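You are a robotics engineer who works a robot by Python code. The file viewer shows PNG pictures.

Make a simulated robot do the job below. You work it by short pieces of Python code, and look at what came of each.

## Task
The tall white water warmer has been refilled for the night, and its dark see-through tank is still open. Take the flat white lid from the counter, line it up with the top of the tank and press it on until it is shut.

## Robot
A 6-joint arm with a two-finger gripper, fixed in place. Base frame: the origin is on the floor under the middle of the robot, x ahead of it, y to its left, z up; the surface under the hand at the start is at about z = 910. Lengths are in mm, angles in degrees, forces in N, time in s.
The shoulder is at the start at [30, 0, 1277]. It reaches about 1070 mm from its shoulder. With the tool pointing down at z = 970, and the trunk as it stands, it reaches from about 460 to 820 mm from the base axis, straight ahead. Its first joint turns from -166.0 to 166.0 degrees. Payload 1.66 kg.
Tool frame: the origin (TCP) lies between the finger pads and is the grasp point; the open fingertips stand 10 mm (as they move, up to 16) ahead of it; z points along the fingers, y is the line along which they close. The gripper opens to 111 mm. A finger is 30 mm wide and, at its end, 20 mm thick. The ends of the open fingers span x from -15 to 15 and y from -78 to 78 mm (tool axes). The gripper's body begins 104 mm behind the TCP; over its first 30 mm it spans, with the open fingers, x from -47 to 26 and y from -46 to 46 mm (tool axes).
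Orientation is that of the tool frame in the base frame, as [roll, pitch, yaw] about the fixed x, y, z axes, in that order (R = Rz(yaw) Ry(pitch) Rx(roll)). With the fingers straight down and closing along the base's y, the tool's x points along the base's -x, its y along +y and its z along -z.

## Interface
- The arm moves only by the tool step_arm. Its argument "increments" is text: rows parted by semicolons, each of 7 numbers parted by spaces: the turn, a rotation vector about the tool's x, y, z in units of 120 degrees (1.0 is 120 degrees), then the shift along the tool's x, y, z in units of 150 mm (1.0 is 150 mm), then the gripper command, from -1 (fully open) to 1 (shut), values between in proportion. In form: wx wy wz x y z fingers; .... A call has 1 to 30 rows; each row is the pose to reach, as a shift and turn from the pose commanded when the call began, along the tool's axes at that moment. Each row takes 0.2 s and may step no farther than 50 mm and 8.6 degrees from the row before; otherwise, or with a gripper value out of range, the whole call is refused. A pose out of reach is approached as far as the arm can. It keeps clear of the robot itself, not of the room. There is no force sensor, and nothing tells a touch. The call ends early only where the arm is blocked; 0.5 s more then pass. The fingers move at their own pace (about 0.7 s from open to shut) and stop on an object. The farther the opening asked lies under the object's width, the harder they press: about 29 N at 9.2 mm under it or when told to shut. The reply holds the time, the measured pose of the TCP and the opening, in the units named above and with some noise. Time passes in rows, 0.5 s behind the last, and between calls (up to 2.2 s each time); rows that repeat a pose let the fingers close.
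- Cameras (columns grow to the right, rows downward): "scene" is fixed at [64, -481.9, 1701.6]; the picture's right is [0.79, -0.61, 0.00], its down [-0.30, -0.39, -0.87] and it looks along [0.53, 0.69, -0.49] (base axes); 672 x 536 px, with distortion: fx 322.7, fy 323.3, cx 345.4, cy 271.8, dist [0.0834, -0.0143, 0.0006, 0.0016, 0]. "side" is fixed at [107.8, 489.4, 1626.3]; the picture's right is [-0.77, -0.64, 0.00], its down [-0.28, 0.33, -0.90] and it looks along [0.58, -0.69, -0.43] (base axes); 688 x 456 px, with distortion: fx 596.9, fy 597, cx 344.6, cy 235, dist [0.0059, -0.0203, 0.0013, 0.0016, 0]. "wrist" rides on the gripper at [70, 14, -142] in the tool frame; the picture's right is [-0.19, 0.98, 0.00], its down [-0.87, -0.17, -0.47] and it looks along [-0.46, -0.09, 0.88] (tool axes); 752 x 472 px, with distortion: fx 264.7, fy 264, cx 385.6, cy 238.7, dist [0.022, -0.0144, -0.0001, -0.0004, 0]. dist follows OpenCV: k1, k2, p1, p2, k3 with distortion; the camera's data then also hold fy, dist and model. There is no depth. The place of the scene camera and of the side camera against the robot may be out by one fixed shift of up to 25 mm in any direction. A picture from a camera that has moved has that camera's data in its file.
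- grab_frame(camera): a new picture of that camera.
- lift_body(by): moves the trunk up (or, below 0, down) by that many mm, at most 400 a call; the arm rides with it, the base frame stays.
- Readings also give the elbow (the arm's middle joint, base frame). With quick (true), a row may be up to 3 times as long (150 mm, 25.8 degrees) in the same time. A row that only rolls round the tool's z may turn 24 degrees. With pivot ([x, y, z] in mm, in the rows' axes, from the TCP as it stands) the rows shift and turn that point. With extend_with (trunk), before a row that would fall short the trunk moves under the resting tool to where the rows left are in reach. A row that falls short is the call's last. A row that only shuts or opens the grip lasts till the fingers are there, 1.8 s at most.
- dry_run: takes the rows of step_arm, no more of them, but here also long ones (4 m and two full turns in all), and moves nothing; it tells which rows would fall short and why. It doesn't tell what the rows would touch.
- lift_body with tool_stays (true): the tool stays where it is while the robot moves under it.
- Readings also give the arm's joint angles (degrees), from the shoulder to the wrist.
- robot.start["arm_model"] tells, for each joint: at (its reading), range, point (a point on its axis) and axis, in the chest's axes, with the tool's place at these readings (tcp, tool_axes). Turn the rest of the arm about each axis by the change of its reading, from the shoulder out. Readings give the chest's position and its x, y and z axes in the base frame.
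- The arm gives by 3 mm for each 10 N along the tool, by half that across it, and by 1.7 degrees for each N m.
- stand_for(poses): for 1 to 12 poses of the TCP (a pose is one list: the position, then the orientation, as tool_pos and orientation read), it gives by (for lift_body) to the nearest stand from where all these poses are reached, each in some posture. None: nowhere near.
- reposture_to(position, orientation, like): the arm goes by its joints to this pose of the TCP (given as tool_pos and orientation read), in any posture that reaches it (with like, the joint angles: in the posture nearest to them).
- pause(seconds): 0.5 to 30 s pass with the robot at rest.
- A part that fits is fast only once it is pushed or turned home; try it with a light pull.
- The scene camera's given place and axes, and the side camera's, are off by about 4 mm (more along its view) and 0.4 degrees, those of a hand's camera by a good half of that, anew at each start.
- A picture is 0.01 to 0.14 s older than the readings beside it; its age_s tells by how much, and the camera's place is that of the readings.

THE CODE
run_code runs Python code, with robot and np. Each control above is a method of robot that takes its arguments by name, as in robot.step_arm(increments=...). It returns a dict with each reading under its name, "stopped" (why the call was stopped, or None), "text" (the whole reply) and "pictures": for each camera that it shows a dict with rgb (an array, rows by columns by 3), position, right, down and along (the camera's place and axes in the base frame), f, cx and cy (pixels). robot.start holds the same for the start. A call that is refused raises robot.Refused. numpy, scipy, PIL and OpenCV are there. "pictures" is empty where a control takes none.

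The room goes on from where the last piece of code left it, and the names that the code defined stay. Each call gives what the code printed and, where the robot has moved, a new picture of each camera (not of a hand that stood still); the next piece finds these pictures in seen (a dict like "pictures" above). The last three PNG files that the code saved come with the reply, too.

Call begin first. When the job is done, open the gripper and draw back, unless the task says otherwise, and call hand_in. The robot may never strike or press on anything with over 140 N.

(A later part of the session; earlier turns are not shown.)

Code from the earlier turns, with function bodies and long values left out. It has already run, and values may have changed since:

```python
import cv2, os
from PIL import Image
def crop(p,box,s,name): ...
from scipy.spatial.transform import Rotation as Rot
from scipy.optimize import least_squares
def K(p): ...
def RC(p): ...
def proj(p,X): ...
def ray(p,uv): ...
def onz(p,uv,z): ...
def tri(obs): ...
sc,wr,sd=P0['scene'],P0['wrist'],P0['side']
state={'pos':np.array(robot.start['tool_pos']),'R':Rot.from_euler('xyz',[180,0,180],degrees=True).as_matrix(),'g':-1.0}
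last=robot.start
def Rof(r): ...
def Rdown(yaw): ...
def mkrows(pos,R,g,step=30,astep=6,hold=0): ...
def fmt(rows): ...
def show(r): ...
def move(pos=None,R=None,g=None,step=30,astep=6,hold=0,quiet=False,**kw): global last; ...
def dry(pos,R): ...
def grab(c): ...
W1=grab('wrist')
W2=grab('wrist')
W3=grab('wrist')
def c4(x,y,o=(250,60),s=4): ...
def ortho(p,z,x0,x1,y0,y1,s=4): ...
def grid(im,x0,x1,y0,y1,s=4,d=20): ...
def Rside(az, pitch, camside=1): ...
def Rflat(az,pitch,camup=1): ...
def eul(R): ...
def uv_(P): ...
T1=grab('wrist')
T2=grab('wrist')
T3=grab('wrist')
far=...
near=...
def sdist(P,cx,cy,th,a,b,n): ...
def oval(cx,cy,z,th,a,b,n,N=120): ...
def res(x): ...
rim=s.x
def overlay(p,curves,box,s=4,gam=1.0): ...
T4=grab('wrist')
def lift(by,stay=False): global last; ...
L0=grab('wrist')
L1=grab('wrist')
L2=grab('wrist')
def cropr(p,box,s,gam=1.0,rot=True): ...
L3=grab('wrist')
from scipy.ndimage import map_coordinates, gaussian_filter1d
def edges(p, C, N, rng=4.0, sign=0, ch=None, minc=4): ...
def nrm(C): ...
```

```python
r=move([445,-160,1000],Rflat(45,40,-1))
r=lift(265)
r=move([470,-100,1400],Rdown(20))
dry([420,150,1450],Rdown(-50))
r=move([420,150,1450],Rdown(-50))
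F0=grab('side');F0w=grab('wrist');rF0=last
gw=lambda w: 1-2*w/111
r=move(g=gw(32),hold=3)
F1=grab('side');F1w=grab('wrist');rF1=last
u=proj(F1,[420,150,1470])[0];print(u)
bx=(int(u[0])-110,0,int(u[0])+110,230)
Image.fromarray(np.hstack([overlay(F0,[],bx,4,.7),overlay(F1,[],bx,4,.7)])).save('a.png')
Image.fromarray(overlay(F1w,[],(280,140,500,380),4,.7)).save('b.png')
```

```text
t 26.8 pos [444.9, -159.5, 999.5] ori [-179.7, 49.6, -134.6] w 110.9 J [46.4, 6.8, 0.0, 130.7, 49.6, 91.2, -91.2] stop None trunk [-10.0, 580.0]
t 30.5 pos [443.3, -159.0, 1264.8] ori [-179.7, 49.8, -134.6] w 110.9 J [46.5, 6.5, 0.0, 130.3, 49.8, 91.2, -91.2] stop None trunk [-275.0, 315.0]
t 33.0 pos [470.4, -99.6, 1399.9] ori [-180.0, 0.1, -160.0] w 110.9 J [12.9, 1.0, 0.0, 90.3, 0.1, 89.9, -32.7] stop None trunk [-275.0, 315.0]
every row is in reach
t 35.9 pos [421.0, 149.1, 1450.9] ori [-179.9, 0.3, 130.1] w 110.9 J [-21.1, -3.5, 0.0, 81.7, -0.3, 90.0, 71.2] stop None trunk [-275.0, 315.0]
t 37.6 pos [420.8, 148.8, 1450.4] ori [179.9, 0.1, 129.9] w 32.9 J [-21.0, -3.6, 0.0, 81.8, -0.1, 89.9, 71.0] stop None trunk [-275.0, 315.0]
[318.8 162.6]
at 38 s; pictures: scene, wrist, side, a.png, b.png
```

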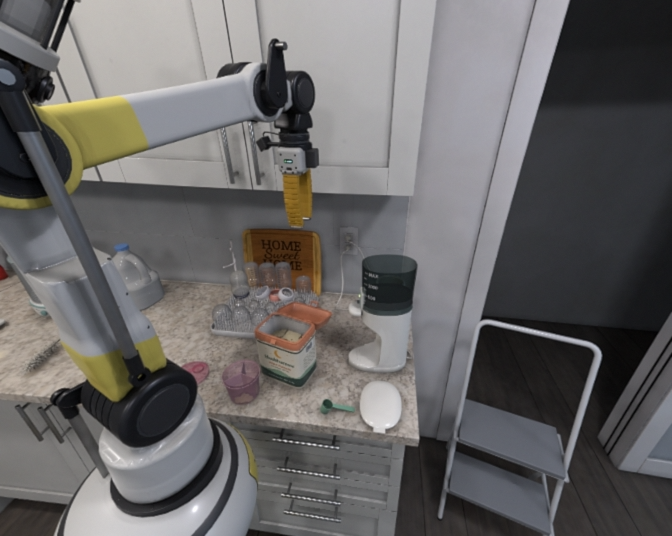

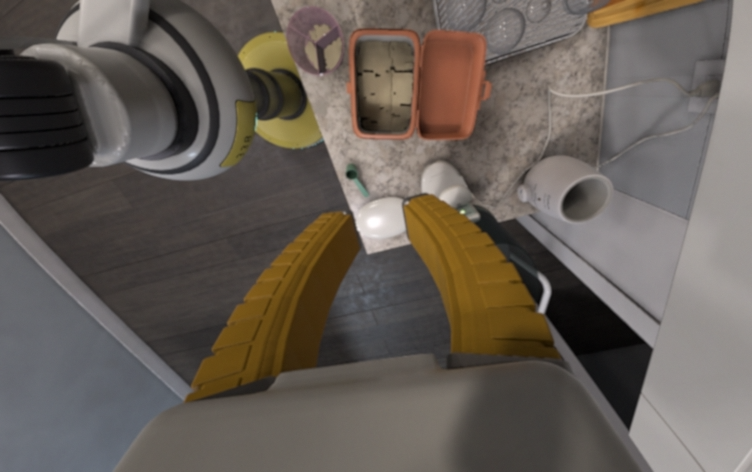

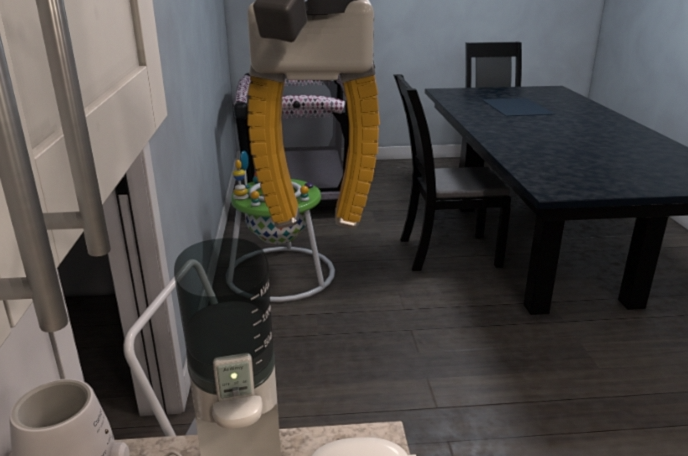

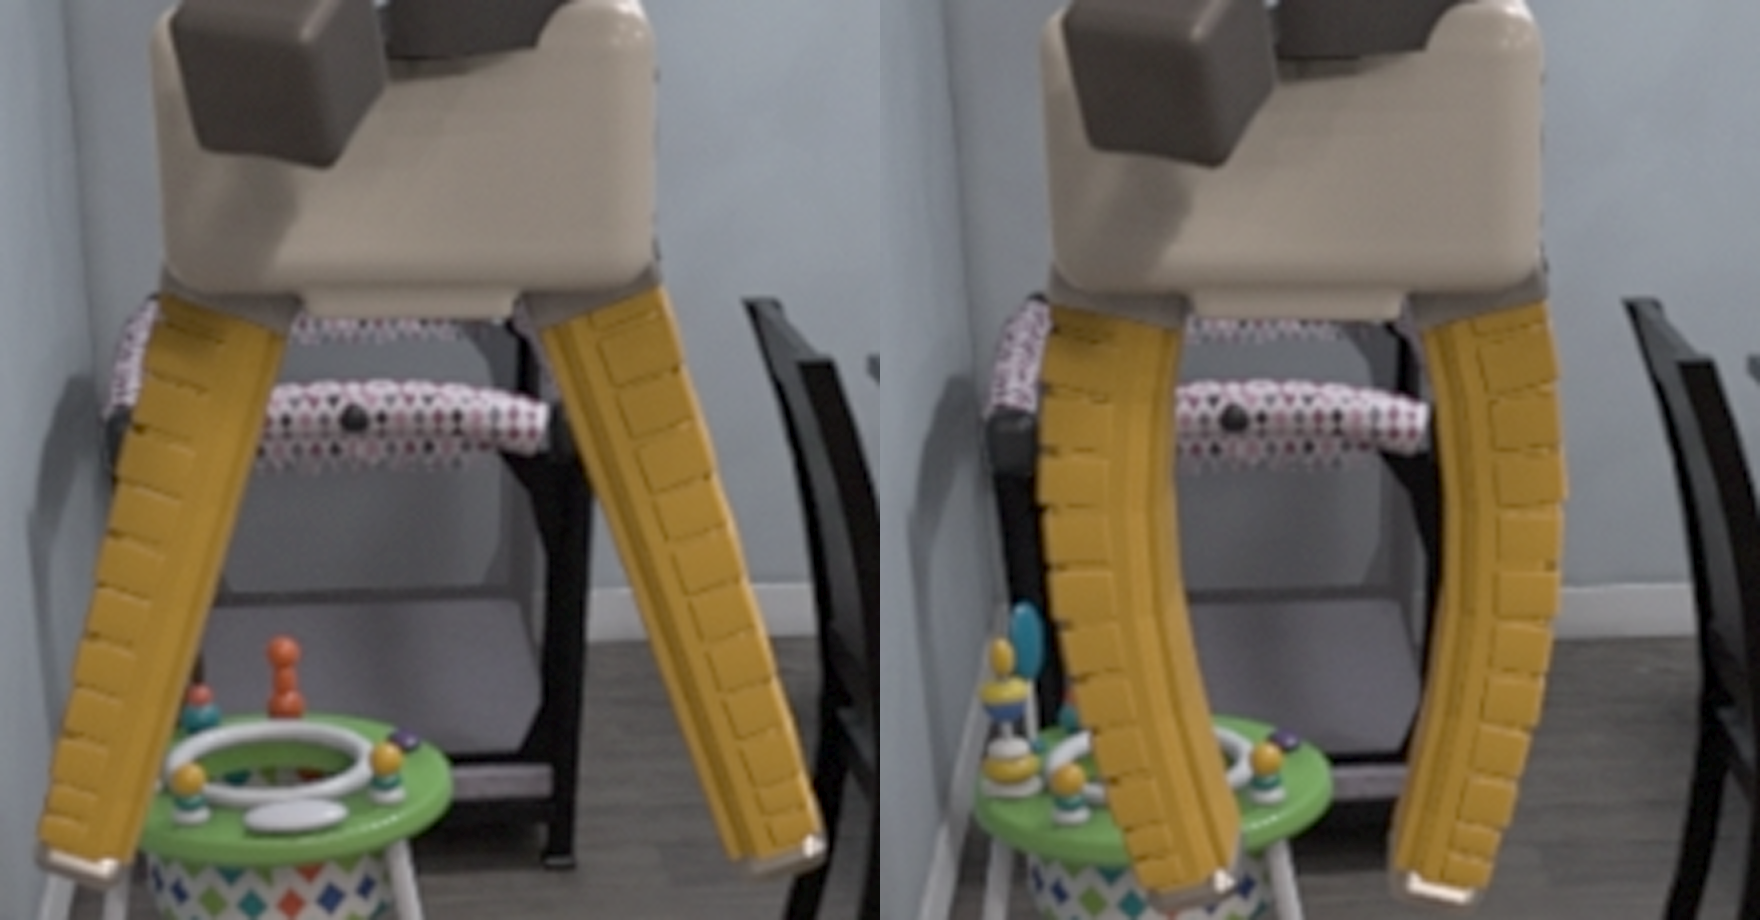

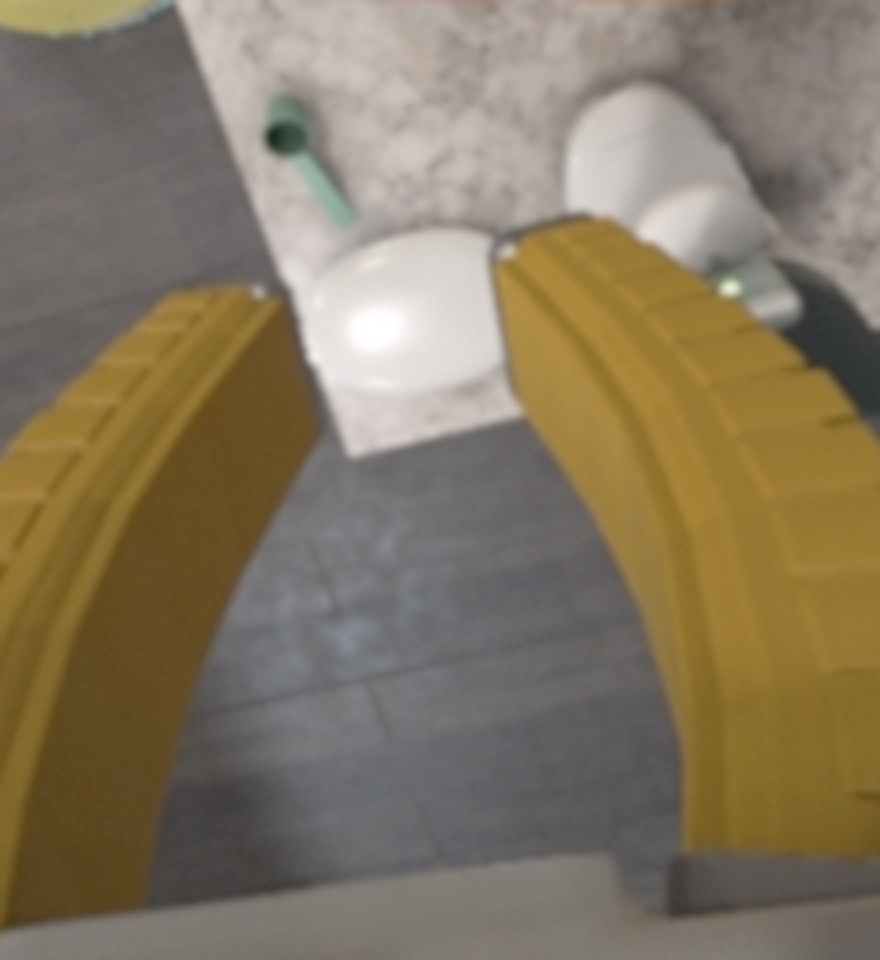

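```python
def toolcam(p,r):
    R=Rof(r);q=dict(p);q['position']=R.T@(p['position']-np.array(r['tool_pos']))
    for k in('right','down','along'): q[k]=R.T@p[k]
    return q
def grab2(c):
    r=robot.grab_frame(camera=c);return r['pictures'][c],r
p,r=grab2('wrist');print(r.keys());print(r['text'])
TC=toolcam(p,r) if 'tool_pos' in r else toolcam(p,last);print({k:np.round(TC[k],4).tolist() for k in('position','right','down','along')})
def onplane(p,uv,n,d):
    n=np.array(n,float);rr=ray(p,uv);t=(d-p['position']@n)/(rr@n);return p['position']+rr*t[:,None]
o=(280,140)
print('x=15',onplane(TC,[c4(*q,o) for q in [(492,252),(590,213),(500,265),(280,298),(168,293),(130,515),(687,560)]],[1,0,0],15))
print('x=-15',onplane(TC,[c4(*q,o) for q in [(512,395),(320,432),(240,575),(680,730)]],[1,0,0],-15))
r=move([420,150,1450],Rdown(40))
F2=grab('side');rF2=last
Image.fromarray(overlay(F2,[],(250,60,390,260),5,.7)).save('a.png')
Image.fromarray(overlay(F1,[],(255,170,385,245),10,.7)).save('b.png')
```

```text
dict_keys(['stopped', 'text', 'taken', 'pictures'])
taken
{'position': [70.9539, 14.5535, -142.9989], 'right': [-0.1875, 0.9822, 0.0004], 'down': [-0.866, -0.165, -0.4722], 'along': [-0.4637, -0.089, 0.8815]}
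x=15 [[ 15.   14.    5.1]
 [ 15.   29.8  14.2]
 [ 15.   14.9  -0.6]
 [ 15.  -17.8   1.8]
 [ 15.  -37.4  12.4]
 [ 15.  -27.2 -51.9]
 [ 15.   25.8 -72.8]]
x=-15 [[-15.   13.3  15.5]
 [-15.  -20.   13.8]
 [-15.  -28.2 -23.7]
 [-15.   25.1 -62.4]]
t 41.0 pos [420.9, 149.0, 1450.4] ori [179.8, 0.2, -139.9] w 32.9 J [-20.8, -3.6, 0.0, 81.8, 0.3, 89.9, -19.4] stop None trunk [-275.0, 315.0]
at 41 s; pictures: scene, wrist, side, a.png, b.png
```

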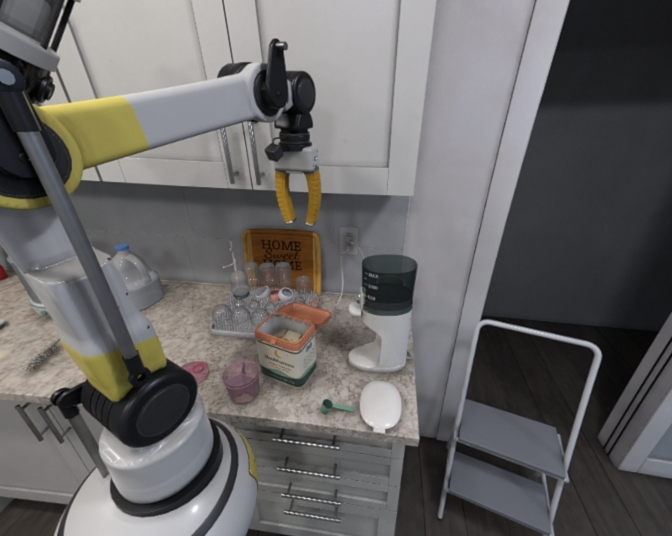

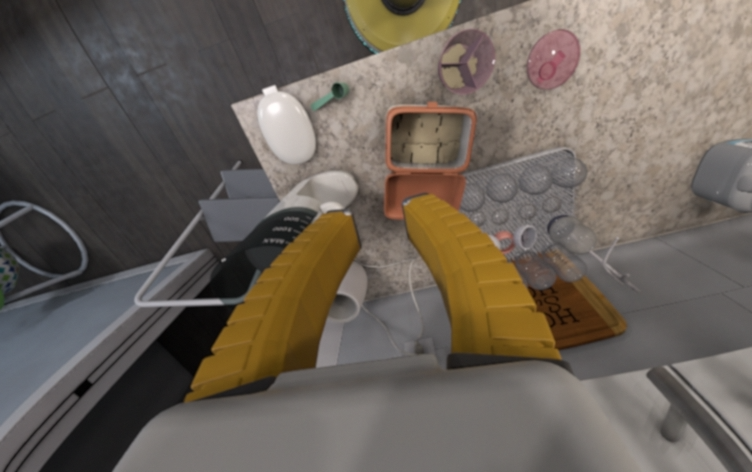

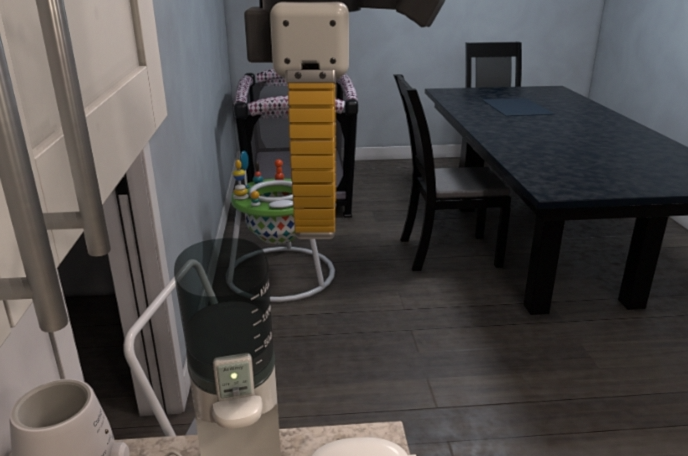

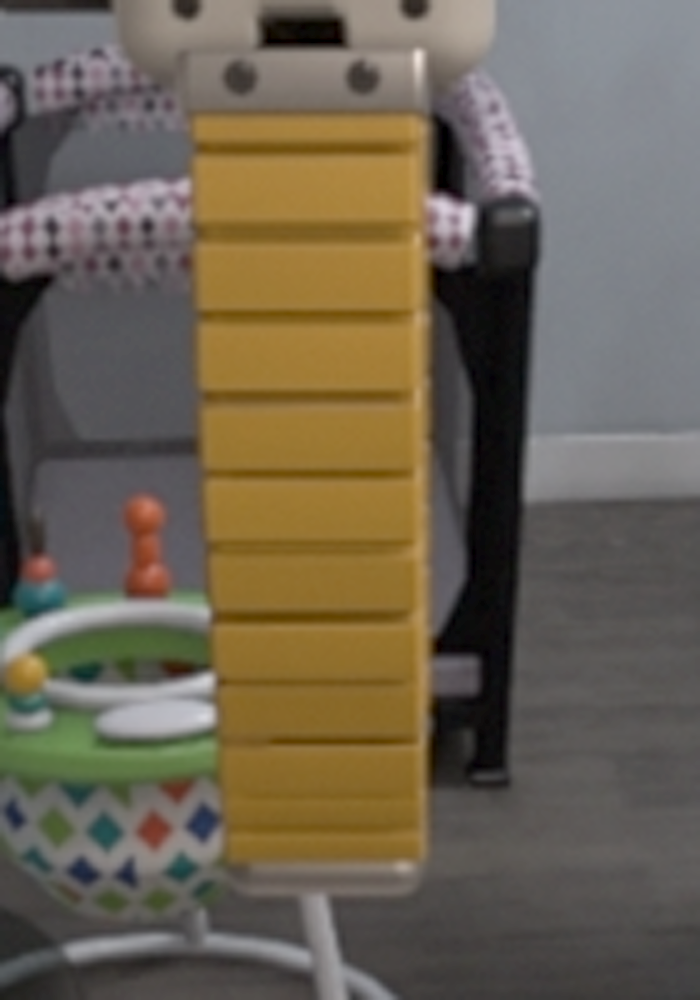

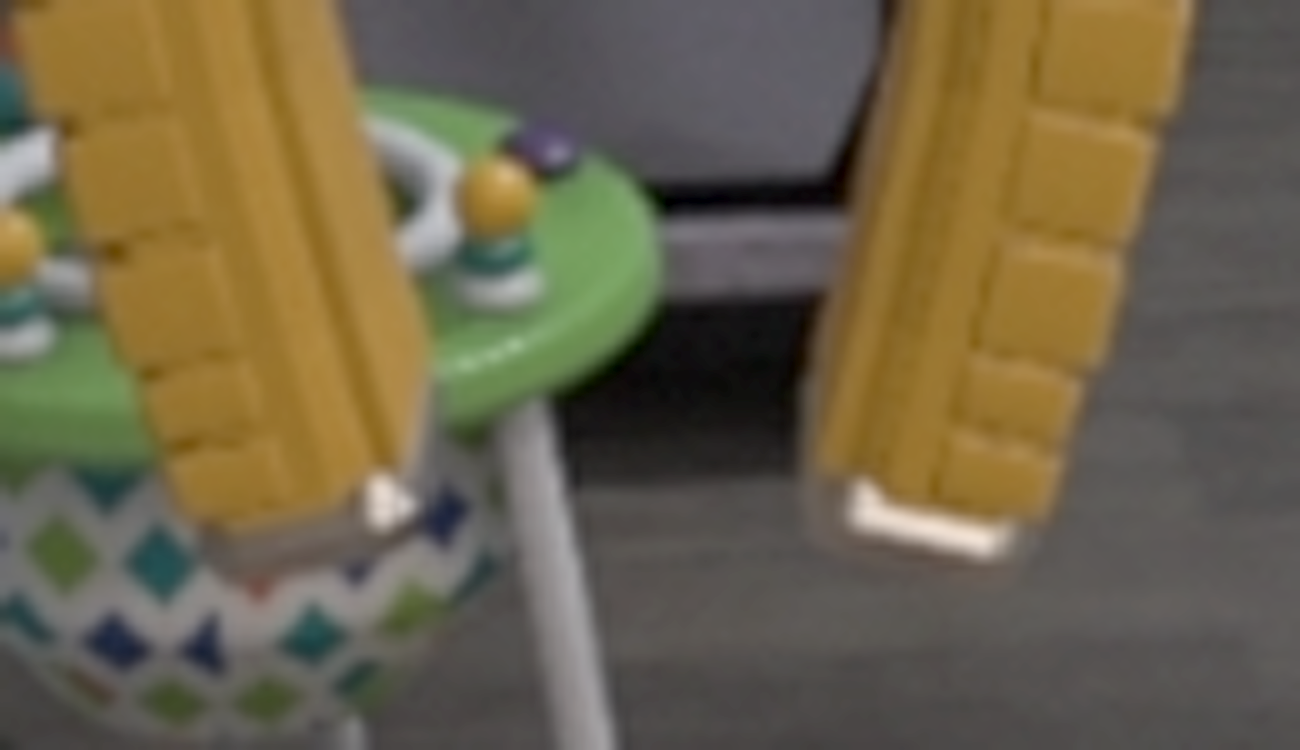

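```python
F2w=grab('wrist')
views=dict(wr=wr,W1=W1,W2=W2,W3=W3,T1=T1,T2=T2,T3=T3,L0=L0,F0w=F0w,F2w=F2w,T4=T4,L1=L1)
Bx=(130,760,-190,520);sc_=1
def og(p,z=910):
    im=ortho(p,z,*Bx,s=sc_).astype(np.float32).mean(2)
    return cv2.GaussianBlur(im,(0,0),1.5)-cv2.GaussianBlur(im,(0,0),9)
O={k:og(p) for k,p in views.items()}
Image.fromarray(np.vstack([np.hstack([ortho(views[k],910,*Bx,s=.6) for k in ks]) for ks in (['wr','W1','W2','W3'],['T1','T2','T3','L0'],['F0w','F2w','T4','L1'])])).save('a.png')
tracks=[];h=18;m=7
for X in range(170,720,22):
  for Y in range(-150,480,22):
    u,v=uv_([X,Y])
    if u<28 or v<28 or u>560: continue
    i,j=Bx[3]-Y,X-Bx[0];best=None
    for ref in('W2','T1','T2','T3','F0w'):
        T=O[ref][i-h:i+h+1,j-h:j+h+1]
        if T.std()<2 or T.std()>14: continue
        ob={ref:(X,Y)}
        for k in views:
            if k==ref: continue
            S=O[k][i-h-m:i+h+m+1,j-h-m:j+h+m+1]
            M=cv2.matchTemplate(S,T,cv2.TM_CCOEFF_NORMED);a,b=np.unravel_index(M.argmax(),M.shape)
            if M[a,b]>.85 and 0<a<2*m and 0<b<2*m:
                da=.5*(M[a-1,b]-M[a+1,b])/(M[a-1,b]-2*M[a,b]+M[a+1,b]);db=.5*(M[a,b-1]-M[a,b+1])/(M[a,b-1]-2*M[a,b]+M[a,b+1])
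                ob[k]=(X+b-m+db,Y-(a-m+da))
        if best is None or len(ob)>len(best): best=ob
    if best and len(best)>=3: tracks.append({k:proj(views[k],[*q,910])[0] for k,q in best.items()})
from collections import Counter
print(len(tracks),Counter(k for t in tracks for k in t))
```

```text
223 Counter({'W1': 174, 'wr': 154, 'T2': 153, 'F0w': 151, 'T1': 151, 'W2': 150, 'F2w': 140, 'W3': 123, 'T3': 117, 'L0': 66, 'T4': 59, 'L1': 6})
at 41 s; pictures: a.png
```

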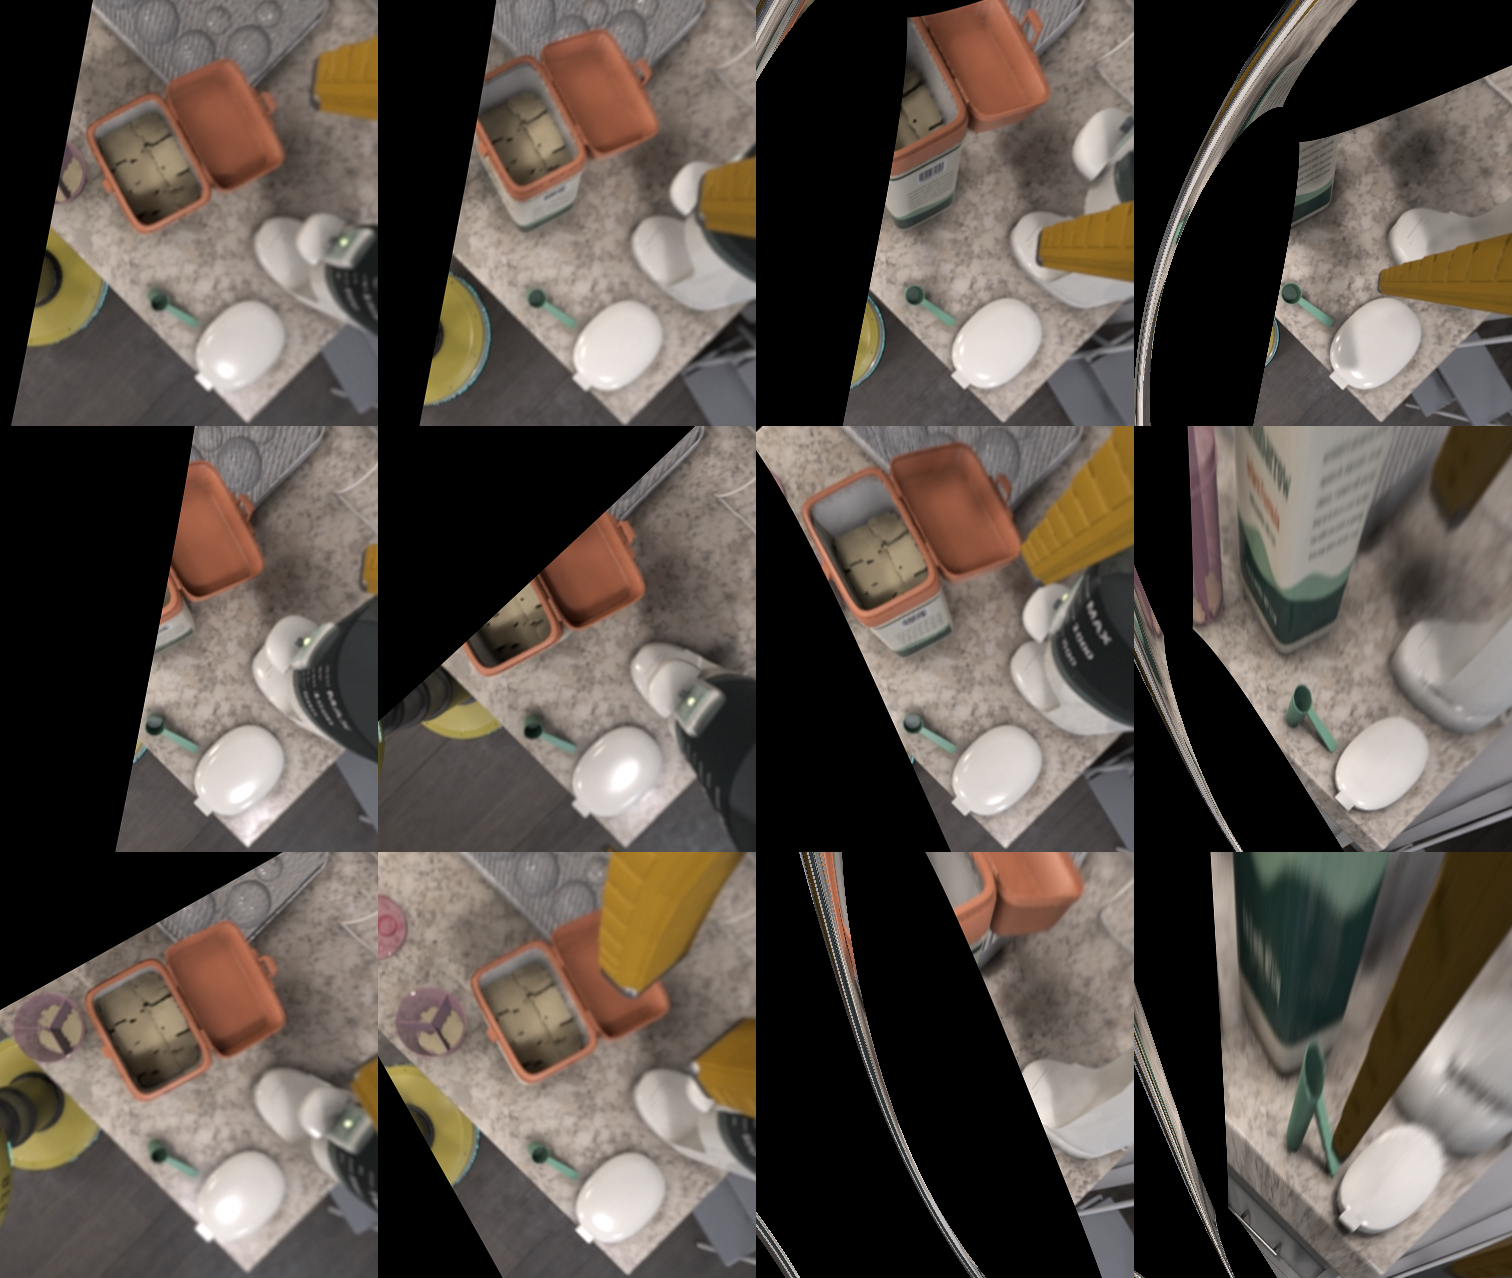

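```python
def corr(p,c,e=None):
    q=dict(p);M=RC(p)
    pos=p['position']+M.T@c[:3];M2=Rot.from_rotvec(np.radians(c[3:6])).as_matrix()@M
    if e is not None:
        pos=pos+e[:3];M2=M2@Rot.from_rotvec(np.radians(e[3:6])).as_matrix()
    q['position']=pos;q['right'],q['down'],q['along']=M2;return q
keys=list(views)
idx={k:np.array([i for i,t in enumerate(tracks) if k in t]) for k in keys}
nrmz={k:ray(views[k],[tracks[i][k] for i in idx[k]])@RC(views[k]).T for k in keys}
wt={k:np.ones(len(idx[k])) for k in keys}
def ba(x,ret=False):
    c=x[:6];zc=x[6];E=x[7:].reshape(-1,6);S=np.zeros((len(tracks),2));Wt=np.zeros(len(tracks));PP={}
    for k,e in zip(keys,E):
        q=corr(views[k],c,e);d=nrmz[k]@RC(q);t=(zc-q['position'][2])/d[:,2]
        P=(q['position']+d*t[:,None])[:,:2];w=np.abs(d[:,2])*265/t;PP[k]=(P,w)
        S[idx[k]]+=P*(w**2*wt[k])[:,None];Wt[idx[k]]+=w**2*wt[k]
    S/=np.maximum(Wt,1e-9)[:,None]
    R_={k:(PP[k][0]-S[idx[k]])*PP[k][1][:,None] for k in keys}
    if ret: return R_
    return np.concatenate([(R_[k]*np.sqrt(wt[k])[:,None]).ravel()/.3 for k in keys]+[c[:3]/2,c[3:]/.25,(E[:,:3]/.6).ravel(),(E[:,3:]/.1).ravel()])
x=np.r_[np.zeros(6),910,np.zeros(6*len(keys))]
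for it in range(5):
    s=least_squares(ba,x);x=s.x;R_=ba(x,True)
    for k in keys: wt[k]=1/(1+(np.linalg.norm(R_[k],axis=1)/.3)**2)**2
print('c',np.round(x[:6],2).tolist(),'z',x[6]);print({k:round(float(np.median(np.linalg.norm(R_[k],axis=1))),2) for k in keys})
print(np.round(x[7:].reshape(-1,6),2).tolist())
cov=np.linalg.inv(s.jac.T@s.jac);print(np.round(np.sqrt(np.diag(cov))[:7],2).tolist())
HE=x[:6];V={k:corr(views[k],HE,e) for k,e in zip(keys,x[7:].reshape(-1,6))};ZC=x[6]
```

```text
c [2.74, 0.9, -2.01, 0.14, -0.02, -0.05] z 911.9340342718709
{'wr': 0.07, 'W1': 0.07, 'W2': 0.07, 'W3': 0.11, 'T1': 0.07, 'T2': 0.06, 'T3': 0.14, 'L0': 0.08, 'F0w': 0.09, 'F2w': 0.1, 'T4': 0.08, 'L1': 0.08}
[[-0.1, -0.04, 0.43, -0.03, 0.02, -0.07], [0.09, 0.46, 0.2, -0.18, 0.03, 0.01], [0.1, -0.03, -0.06, 0.08, -0.01, -0.06], [0.56, 0.16, -0.26, 0.08, -0.01, -0.02], [0.16, -0.39, 0.2, 0.08, 0.06, 0.04], [-0.16, 0.12, -0.43, -0.03, -0.06, -0.02], [-0.15, -0.24, 0.6, 0.02, -0.05, -0.05], [-0.27, 0.4, 0.18, -0.07, 0.0, -0.07], [-0.04, -0.02, -0.69, 0.02, -0.08, -0.02], [-0.08, -0.04, 0.09, -0.08, 0.02, 0.2], [-0.15, -0.38, -0.23, 0.03, -0.01, 0.01], [0.06, 0.0, -0.03, 0.01, 0.0, 0.01]]
[0.79, 0.92, 0.91, 0.06, 0.07, 0.09, 0.93]
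at 41 s; pictures: none, as the robot has not moved
```

```python
for k in ('L2','L3'): V[k]=corr(globals()[k],HE)
def fitlid(ps,x,z=None,skip=7):
    x=np.array(x,float)
    for it in range(3):
        obs=[]
        for p in ps:
            Cl=oval(*x);e,st=edges(p,Cl,nrm(Cl),2.5,-1,2)
            ok=(st>8)&(np.abs(np.arange(120)-60)>skip);obs.append((p,e[ok]))
        f=lambda x:np.concatenate([sdist(onz(p,e,x[2]),x[0],x[1],*x[3:]) for p,e in obs])
        s=least_squares(f,x,loss='soft_l1',f_scale=.4);x=s.x
    return x,s.fun.std()
lid,sd_=fitlid([V[k] for k in('W2','W3','T1','T2','T3','wr','W1')],[528.2,-49.6,921,45,78.6,59.2,2.37]);print(np.round(lid,2).tolist(),sd_)
def cr(x,y,box,s): return (box[2]-1-((x+.5)/s-.5),box[3]-1-((y+.5)/s-.5))
bL1=(300,130,500,290)
A=tri([(V['W2'],c4(470,264)),(V['W3'],c4(370,308)),(V['L1'],cr(406,708,bL1,6))]);Bq=tri([(V['W2'],c4(428,330)),(V['W3'],c4(309,411)),(V['L1'],cr(636,660,bL1,6))])
print('tab',A,Bq)
def lidc(P,l=None):
    l=lid if l is None else l
    t=np.radians(l[3]);d=np.atleast_2d(P)[:,:2]-l[:2];return np.c_[d@[np.cos(t),np.sin(t)],d@[-np.sin(t),np.cos(t)]]
print(lidc(np.array([A[0],Bq[0]])))
E=onz(V['W3'],[c4(578,0),c4(490,150),c4(405,298),c4(270,535),c4(203,650)],ZC);print('edge',lidc(E))
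# profile heights in L3
b3=(290,250,490,330);t=np.radians(lid[3]);ax=np.array([np.cos(t),np.sin(t),0])
for nm,q,d in [('tab top',(700,288),-90),('tab bot',(700,318),-90),('plug bot',(620,385),-70),('plugL bot',(283,410),-20),('plugR bot',(1018,312),-20),('flangeR bot',(1060,250),-20),('flangeR top',(1068,215),-20),('dome',(640,222),0)]:
    P=onplane(V['L3'],[cr(*q,b3,7)],ax,ax[:2]@lid[:2]+d);print(nm,lidc(P),P[0,2].round(1))
# rim
far={k:(V[k],u) for k,(p,u) in far.items()};near={k:(V[k],u) for k,(p,u) in near.items()}
s=least_squares(res,rim,loss='soft_l1');print(np.round(s.x,2).tolist(),res(s.x).std());rim=s.x
```

```text
[530.02, -49.27, 922.17, 45.05, 78.53, 59.09, 2.36] 0.7723177714019428
tab (array([ 455.5, -101.7,  921.5]), [0.4, 0.4, 0.8]) (array([ 477.3, -124.8,  922.1]), [0.5, 1.0, 1.4])
[[-89.8  15.7]
 [-90.7 -16. ]]
edge [[-83.6  98.8]
 [-84.   62. ]
 [-84.2  21.4]
 [-84.  -55.6]
 [-84.2 -99.7]]
tab top [[-90.   -0.8]] 921.4
tab bot [[-90.   -0.4]] 918.4
plug bot [[-70.    7.7]] 911.5
plugL bot [[-20.  51.]] 911.5
plugR bot [[-20.  -52.6]] 909.5
flangeR bot [[-20.  -59.6]] 917.2
flangeR top [[-20.  -61.2]] 921.8
dome [[ 0.  -2.8]] 929.7
[654.7, 76.08, 1283.17, -34.88, 78.25, 58.09, 2.31, 2.76] 0.740134413126077
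at 41 s; pictures: none, as the robot has not moved
```

```python
def lidp(x,y,z,l=None):
    l=lid if l is None else l
    t=np.radians(l[3]);return np.array([l[0]+x*np.cos(t)-y*np.sin(t),l[1]+x*np.sin(t)+y*np.cos(t),z])
def W(n=3):
    ps=[grab('wrist') for i in range(n)];q=dict(ps[-1])
    for k in('position','right','down','along'): q[k]=np.mean([p[k] for p in ps],0)
    q['rgb']=np.mean([p['rgb'] for p in ps],0).round().astype(np.uint8)
    return corr(q,HE)
def Fx(c,n=3):
    ps=[grab(c) for i in range(n)];q=dict(ps[-1]);q['rgb']=np.mean([p['rgb'] for p in ps],0).round().astype(np.uint8);return q
r=move(lidp(-95,0,1400),Rdown(45),g=gw(52))
r=move(lidp(-95,0,1200),Rdown(45))
r=lift(-160)
dry(lidp(-95,0,915),Rdown(45))
r=move(lidp(-95,0,950),Rdown(45),step=20)
p=W()
def tabpts(l=None,z=921.5): return np.array([lidp(x,y,z,l) for x,y in [(-90.2,t) for t in np.linspace(-16,16,9)]+[(t,s) for t in np.linspace(-90,-78,5) for s in(-16,16)]])
Image.fromarray(overlay(p,[oval(*lid),tabpts()],(290,140,490,320),6,.8)).save('a.png')
```

```text
t 43.4 pos [464.3, -117.2, 1399.9] ori [179.9, 0.1, -135.1] w 52.3 J [15.2, 0.7, 0.0, 90.2, 0.2, 90.0, -60.2] stop None trunk [-275.0, 315.0]
t 45.2 pos [463.5, -116.5, 1201.4] ori [-179.8, 0.1, -135.0] w 52.3 J [15.0, 9.8, 0.0, 124.5, 0.0, 89.9, -59.9] stop None trunk [-275.0, 315.0]
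t 47.7 pos [463.5, -116.2, 1040.9] ori [-179.8, 0.1, -135.0] w 52.3 J [15.0, 9.9, 0.0, 124.6, 0.0, 89.9, -59.9] stop None trunk [-115.0, 475.0]
every row is in reach
t 49.1 pos [463.6, -115.8, 950.1] ori [179.7, 0.1, -135.0] w 52.3 J [15.1, 20.7, 0.0, 141.1, 0.2, 90.3, -60.1] stop None trunk [-115.0, 475.0]
at 49 s; pictures: scene, wrist, side, a.png
```

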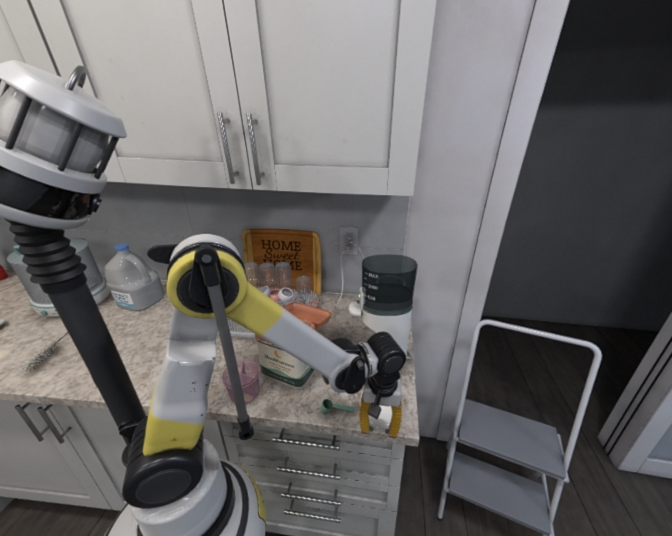

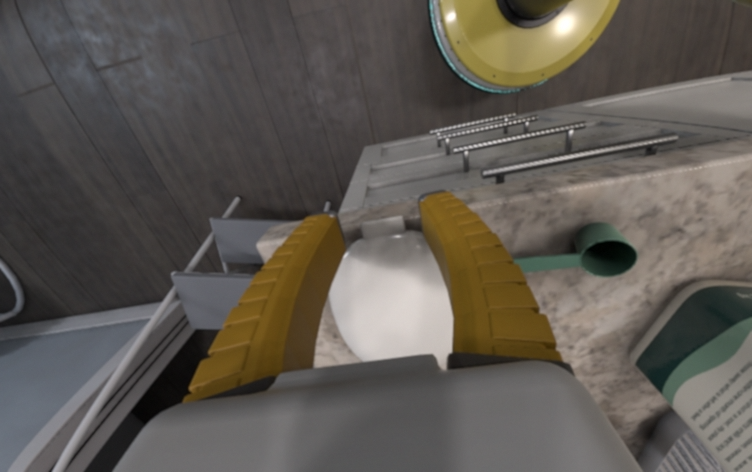

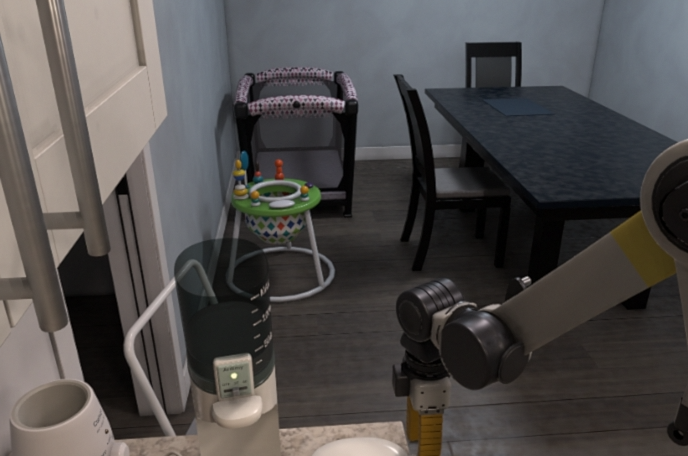

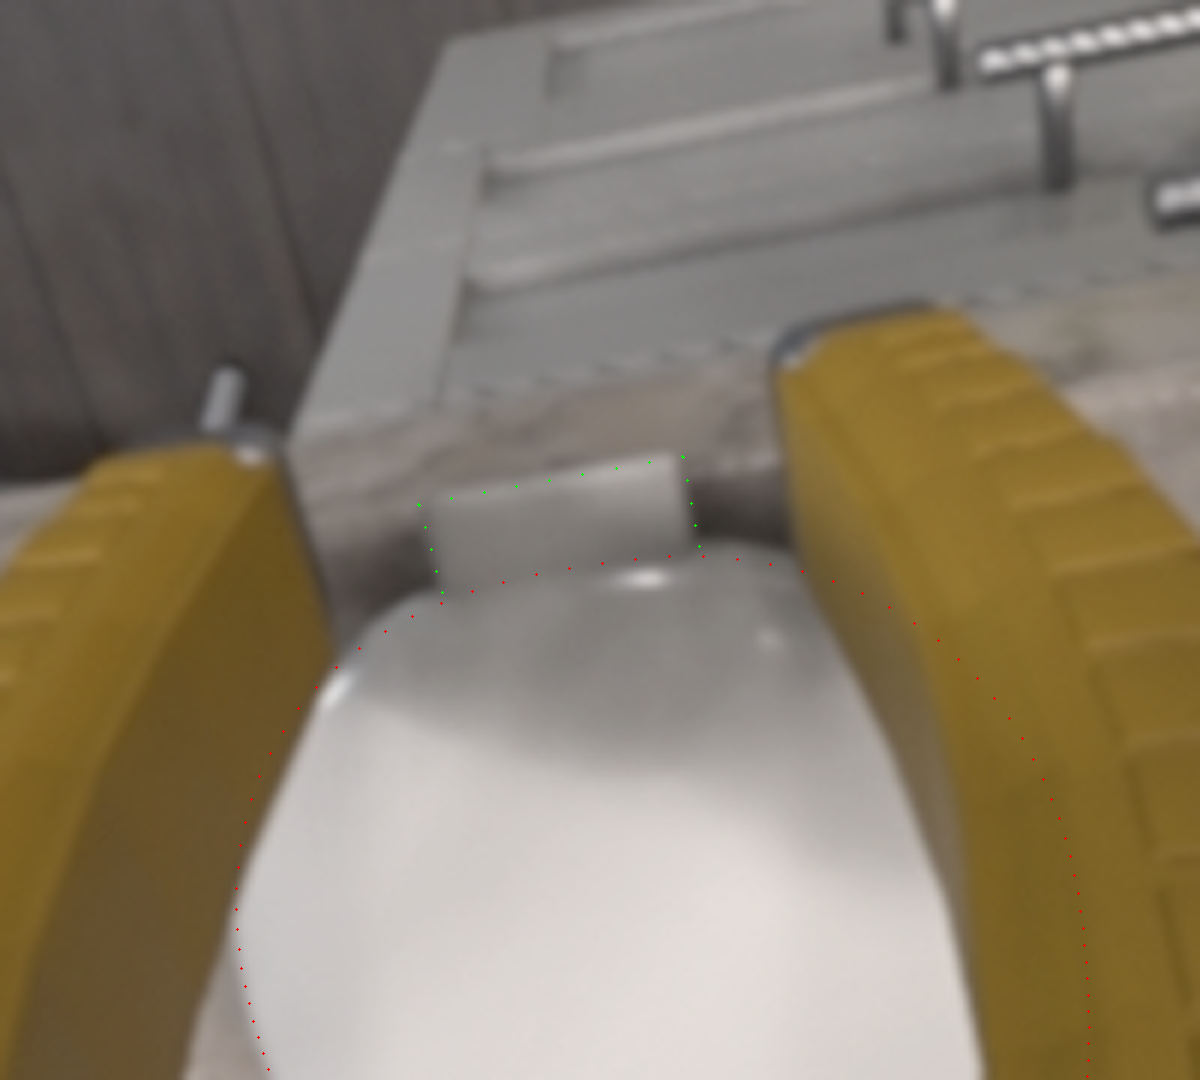

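```python
r=move(lidp(-95.5,0,935),g=gw(44),step=8)
r=move(lidp(-95.5,0,927.5),step=4)
p=W();a=overlay(p,[oval(*lid),tabpts()],(320,170,460,290),6,.8)
r=move(g=gw(35),hold=1)
r=move(g=gw(26),hold=2)
p=W();b=overlay(p,[oval(*lid),tabpts()],(320,170,460,290),6,.8)
Image.fromarray(np.hstack([a,b])).save('a.png')
```

```text
t 50.0 pos [462.3, -116.0, 935.5] ori [179.7, 0.1, -135.0] w 44.9 J [15.2, 22.7, 0.0, 143.9, 0.2, 90.3, -60.2] stop None trunk [-115.0, 475.0]
t 50.8 pos [462.1, -117.1, 927.2] ori [179.7, 0.1, -135.0] w 44.9 J [15.2, 23.8, 0.0, 145.2, 0.2, 90.3, -60.2] stop None trunk [-115.0, 475.0]
t 51.5 pos [462.1, -117.1, 927.3] ori [179.7, 0.1, -135.0] w 35.6 J [15.2, 23.9, 0.0, 145.2, 0.2, 90.3, -60.2] stop None trunk [-115.0, 475.0]
t 52.7 pos [462.0, -117.1, 927.7] ori [179.7, 0.1, -135.0] w 30.8 J [15.2, 23.8, 0.0, 145.1, 0.2, 90.3, -60.2] stop None trunk [-115.0, 475.0]
at 53 s; pictures: scene, wrist, side, a.png
```

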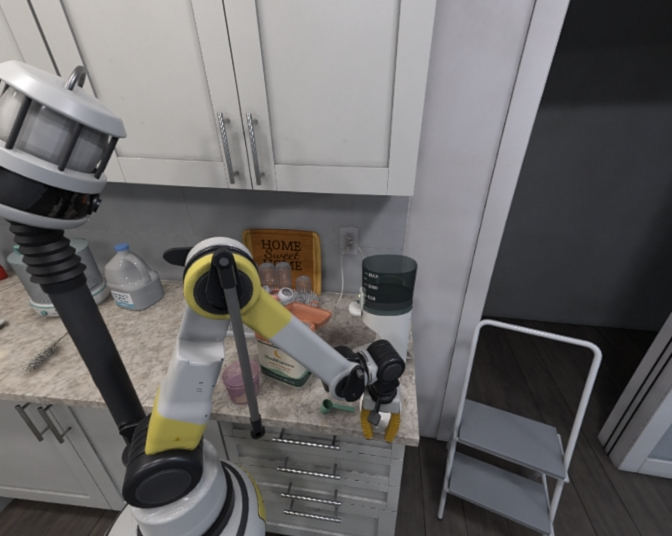

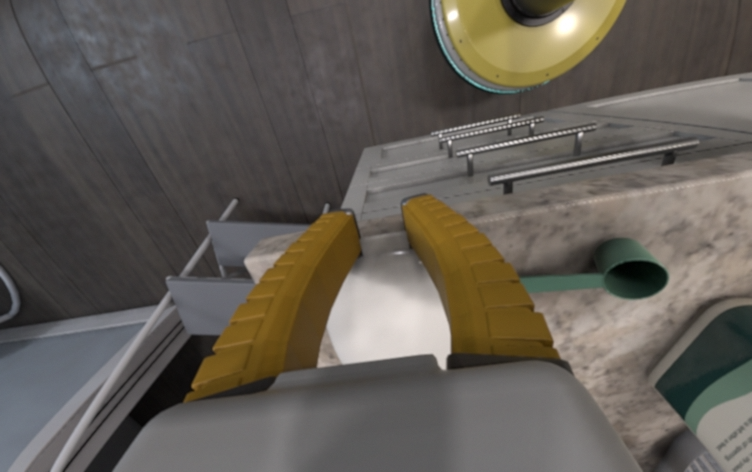

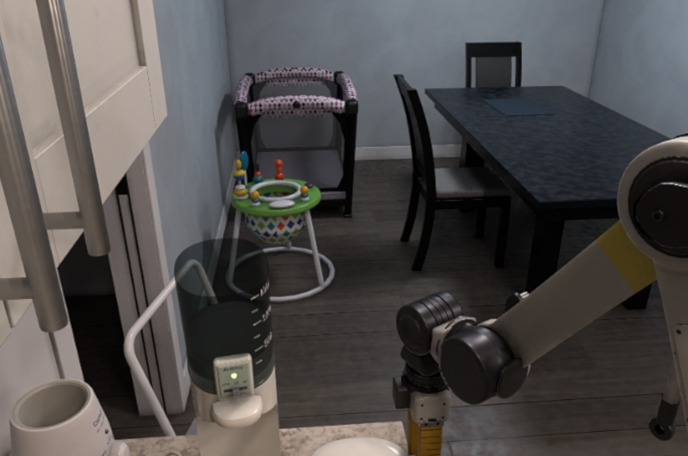

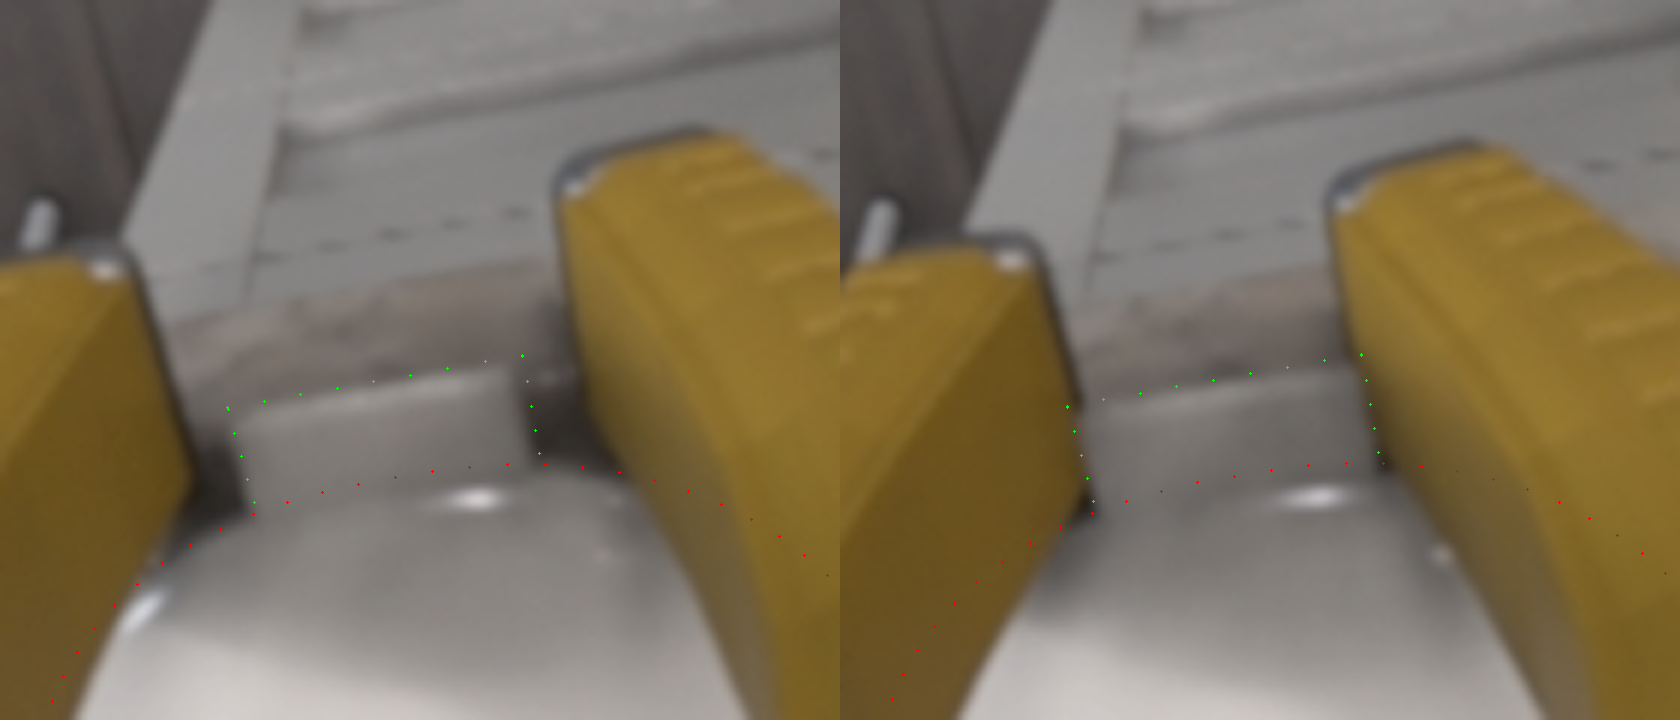

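```python
r=move(lidp(-109.5,0,927.5),step=3)
r=move(g=gw(46),hold=2)
lid2=lid.copy();lid2[:2]=lidp(-14,0,0)[:2]
p=W();a=overlay(p,[oval(*lid2),tabpts(lid2)],(300,170,480,370),5,.8)
Image.fromarray(a).save('a.png')
```

```text
t 54.1 pos [452.9, -127.0, 927.7] ori [179.6, 0.0, -134.9] w 30.4 J [16.8, 23.1, 0.0, 145.5, 0.2, 90.3, -61.8] stop None trunk [-115.0, 475.0]
t 55.0 pos [452.9, -127.1, 927.7] ori [179.7, 0.0, -135.0] w 47.1 J [16.8, 23.2, 0.0, 145.5, 0.2, 90.3, -61.8] stop None trunk [-115.0, 475.0]
at 55 s; pictures: scene, wrist, side, a.png
```

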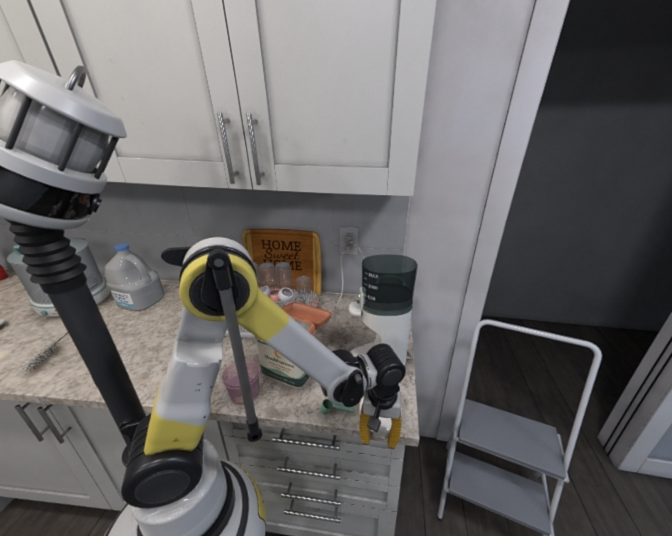

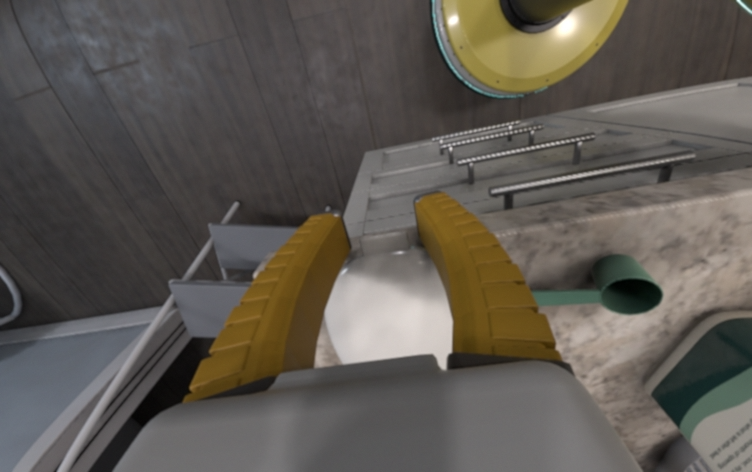

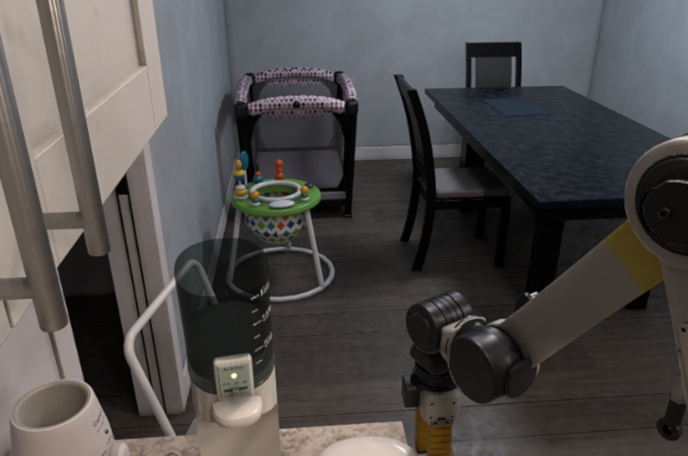

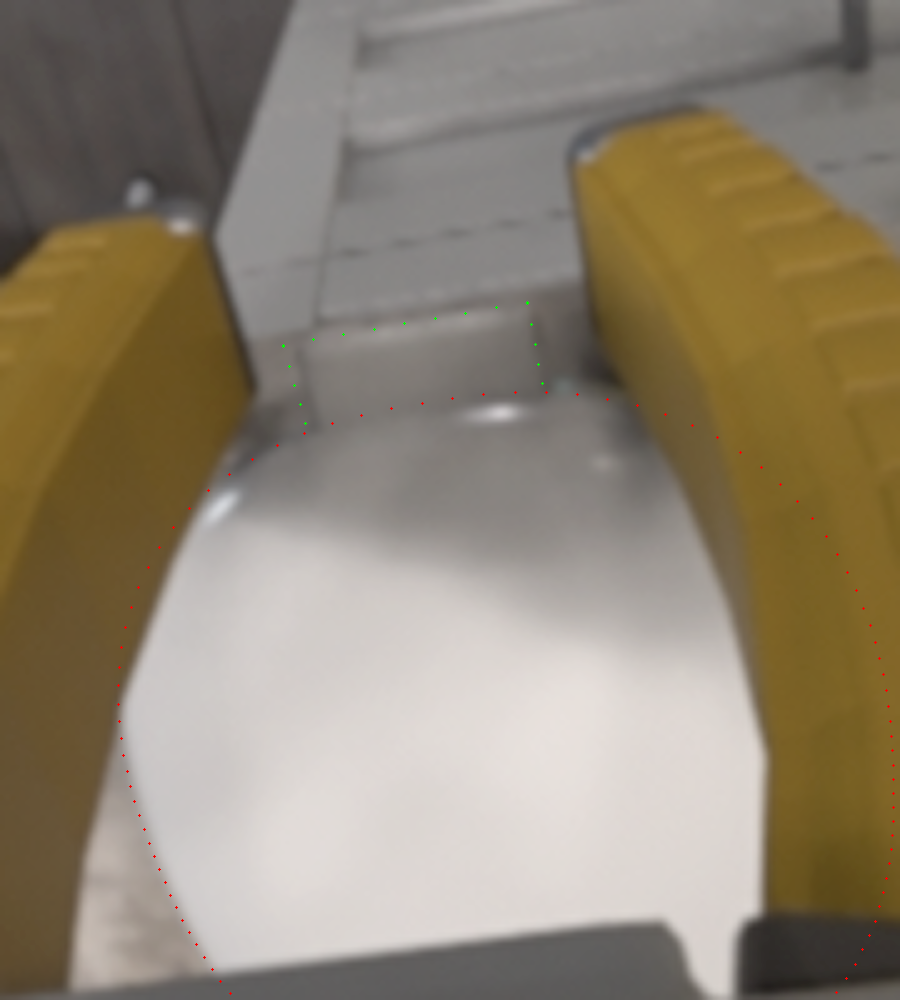

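```python
r=move(lidp(-93.2,0,921.5,lid2),step=3)
p=W();a=overlay(p,[oval(*lid2),tabpts(lid2)],(300,170,480,370),4,.8);G0=p
r=move(g=gw(34),hold=1)
r=move(g=gw(26),hold=2)
r=move(g=1,hold=2)
p=W();b=overlay(p,[oval(*lid2),tabpts(lid2)],(300,170,480,370),4,.8);G1=p;rG1=last;SG1=Fx('side')
Image.fromarray(np.hstack([a,b])).save('a.png')
r=move(state['pos']+[0,0,20],step=4)
G2=W();SG2=Fx('side')
Image.fromarray(np.hstack([overlay(G1,[],(300,170,480,370),4,.8),overlay(G2,[],(300,170,480,370),4,.8)])).save('b.png')
Image.fromarray(np.vstack([overlay(SG1,[],(300,400,470,456),7,.8),overlay(SG2,[],(300,400,470,456),7,.8)])).save('c.png')
```

```text
t 55.9 pos [453.6, -124.2, 921.8] ori [179.7, 0.0, -135.0] w 47.1 J [16.5, 24.2, 0.0, 146.6, 0.2, 90.3, -61.5] stop None trunk [-115.0, 475.0]
t 56.9 pos [453.6, -124.3, 921.8] ori [179.7, 0.0, -135.0] w 34.4 J [16.5, 24.2, 0.0, 146.6, 0.2, 90.3, -61.5] stop None trunk [-115.0, 475.0]
t 57.9 pos [453.6, -124.3, 921.7] ori [179.7, 0.0, -135.0] w 30.5 J [16.5, 24.2, 0.0, 146.6, 0.2, 90.3, -61.6] stop None trunk [-115.0, 475.0]
t 59.1 pos [453.6, -124.3, 921.7] ori [179.5, 0.0, -135.0] w 32.2 J [16.5, 24.2, 0.0, 146.6, 0.2, 90.3, -61.6] stop None trunk [-115.0, 475.0]
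t 61.1 pos [454.2, -126.6, 941.3] ori [179.4, 0.0, -135.0] w 0.1 J [16.6, 21.4, 0.0, 143.0, 0.2, 90.4, -61.6] stop None trunk [-115.0, 475.0]
at 61 s; pictures: scene, wrist, side, a.png, b.png, c.png
```

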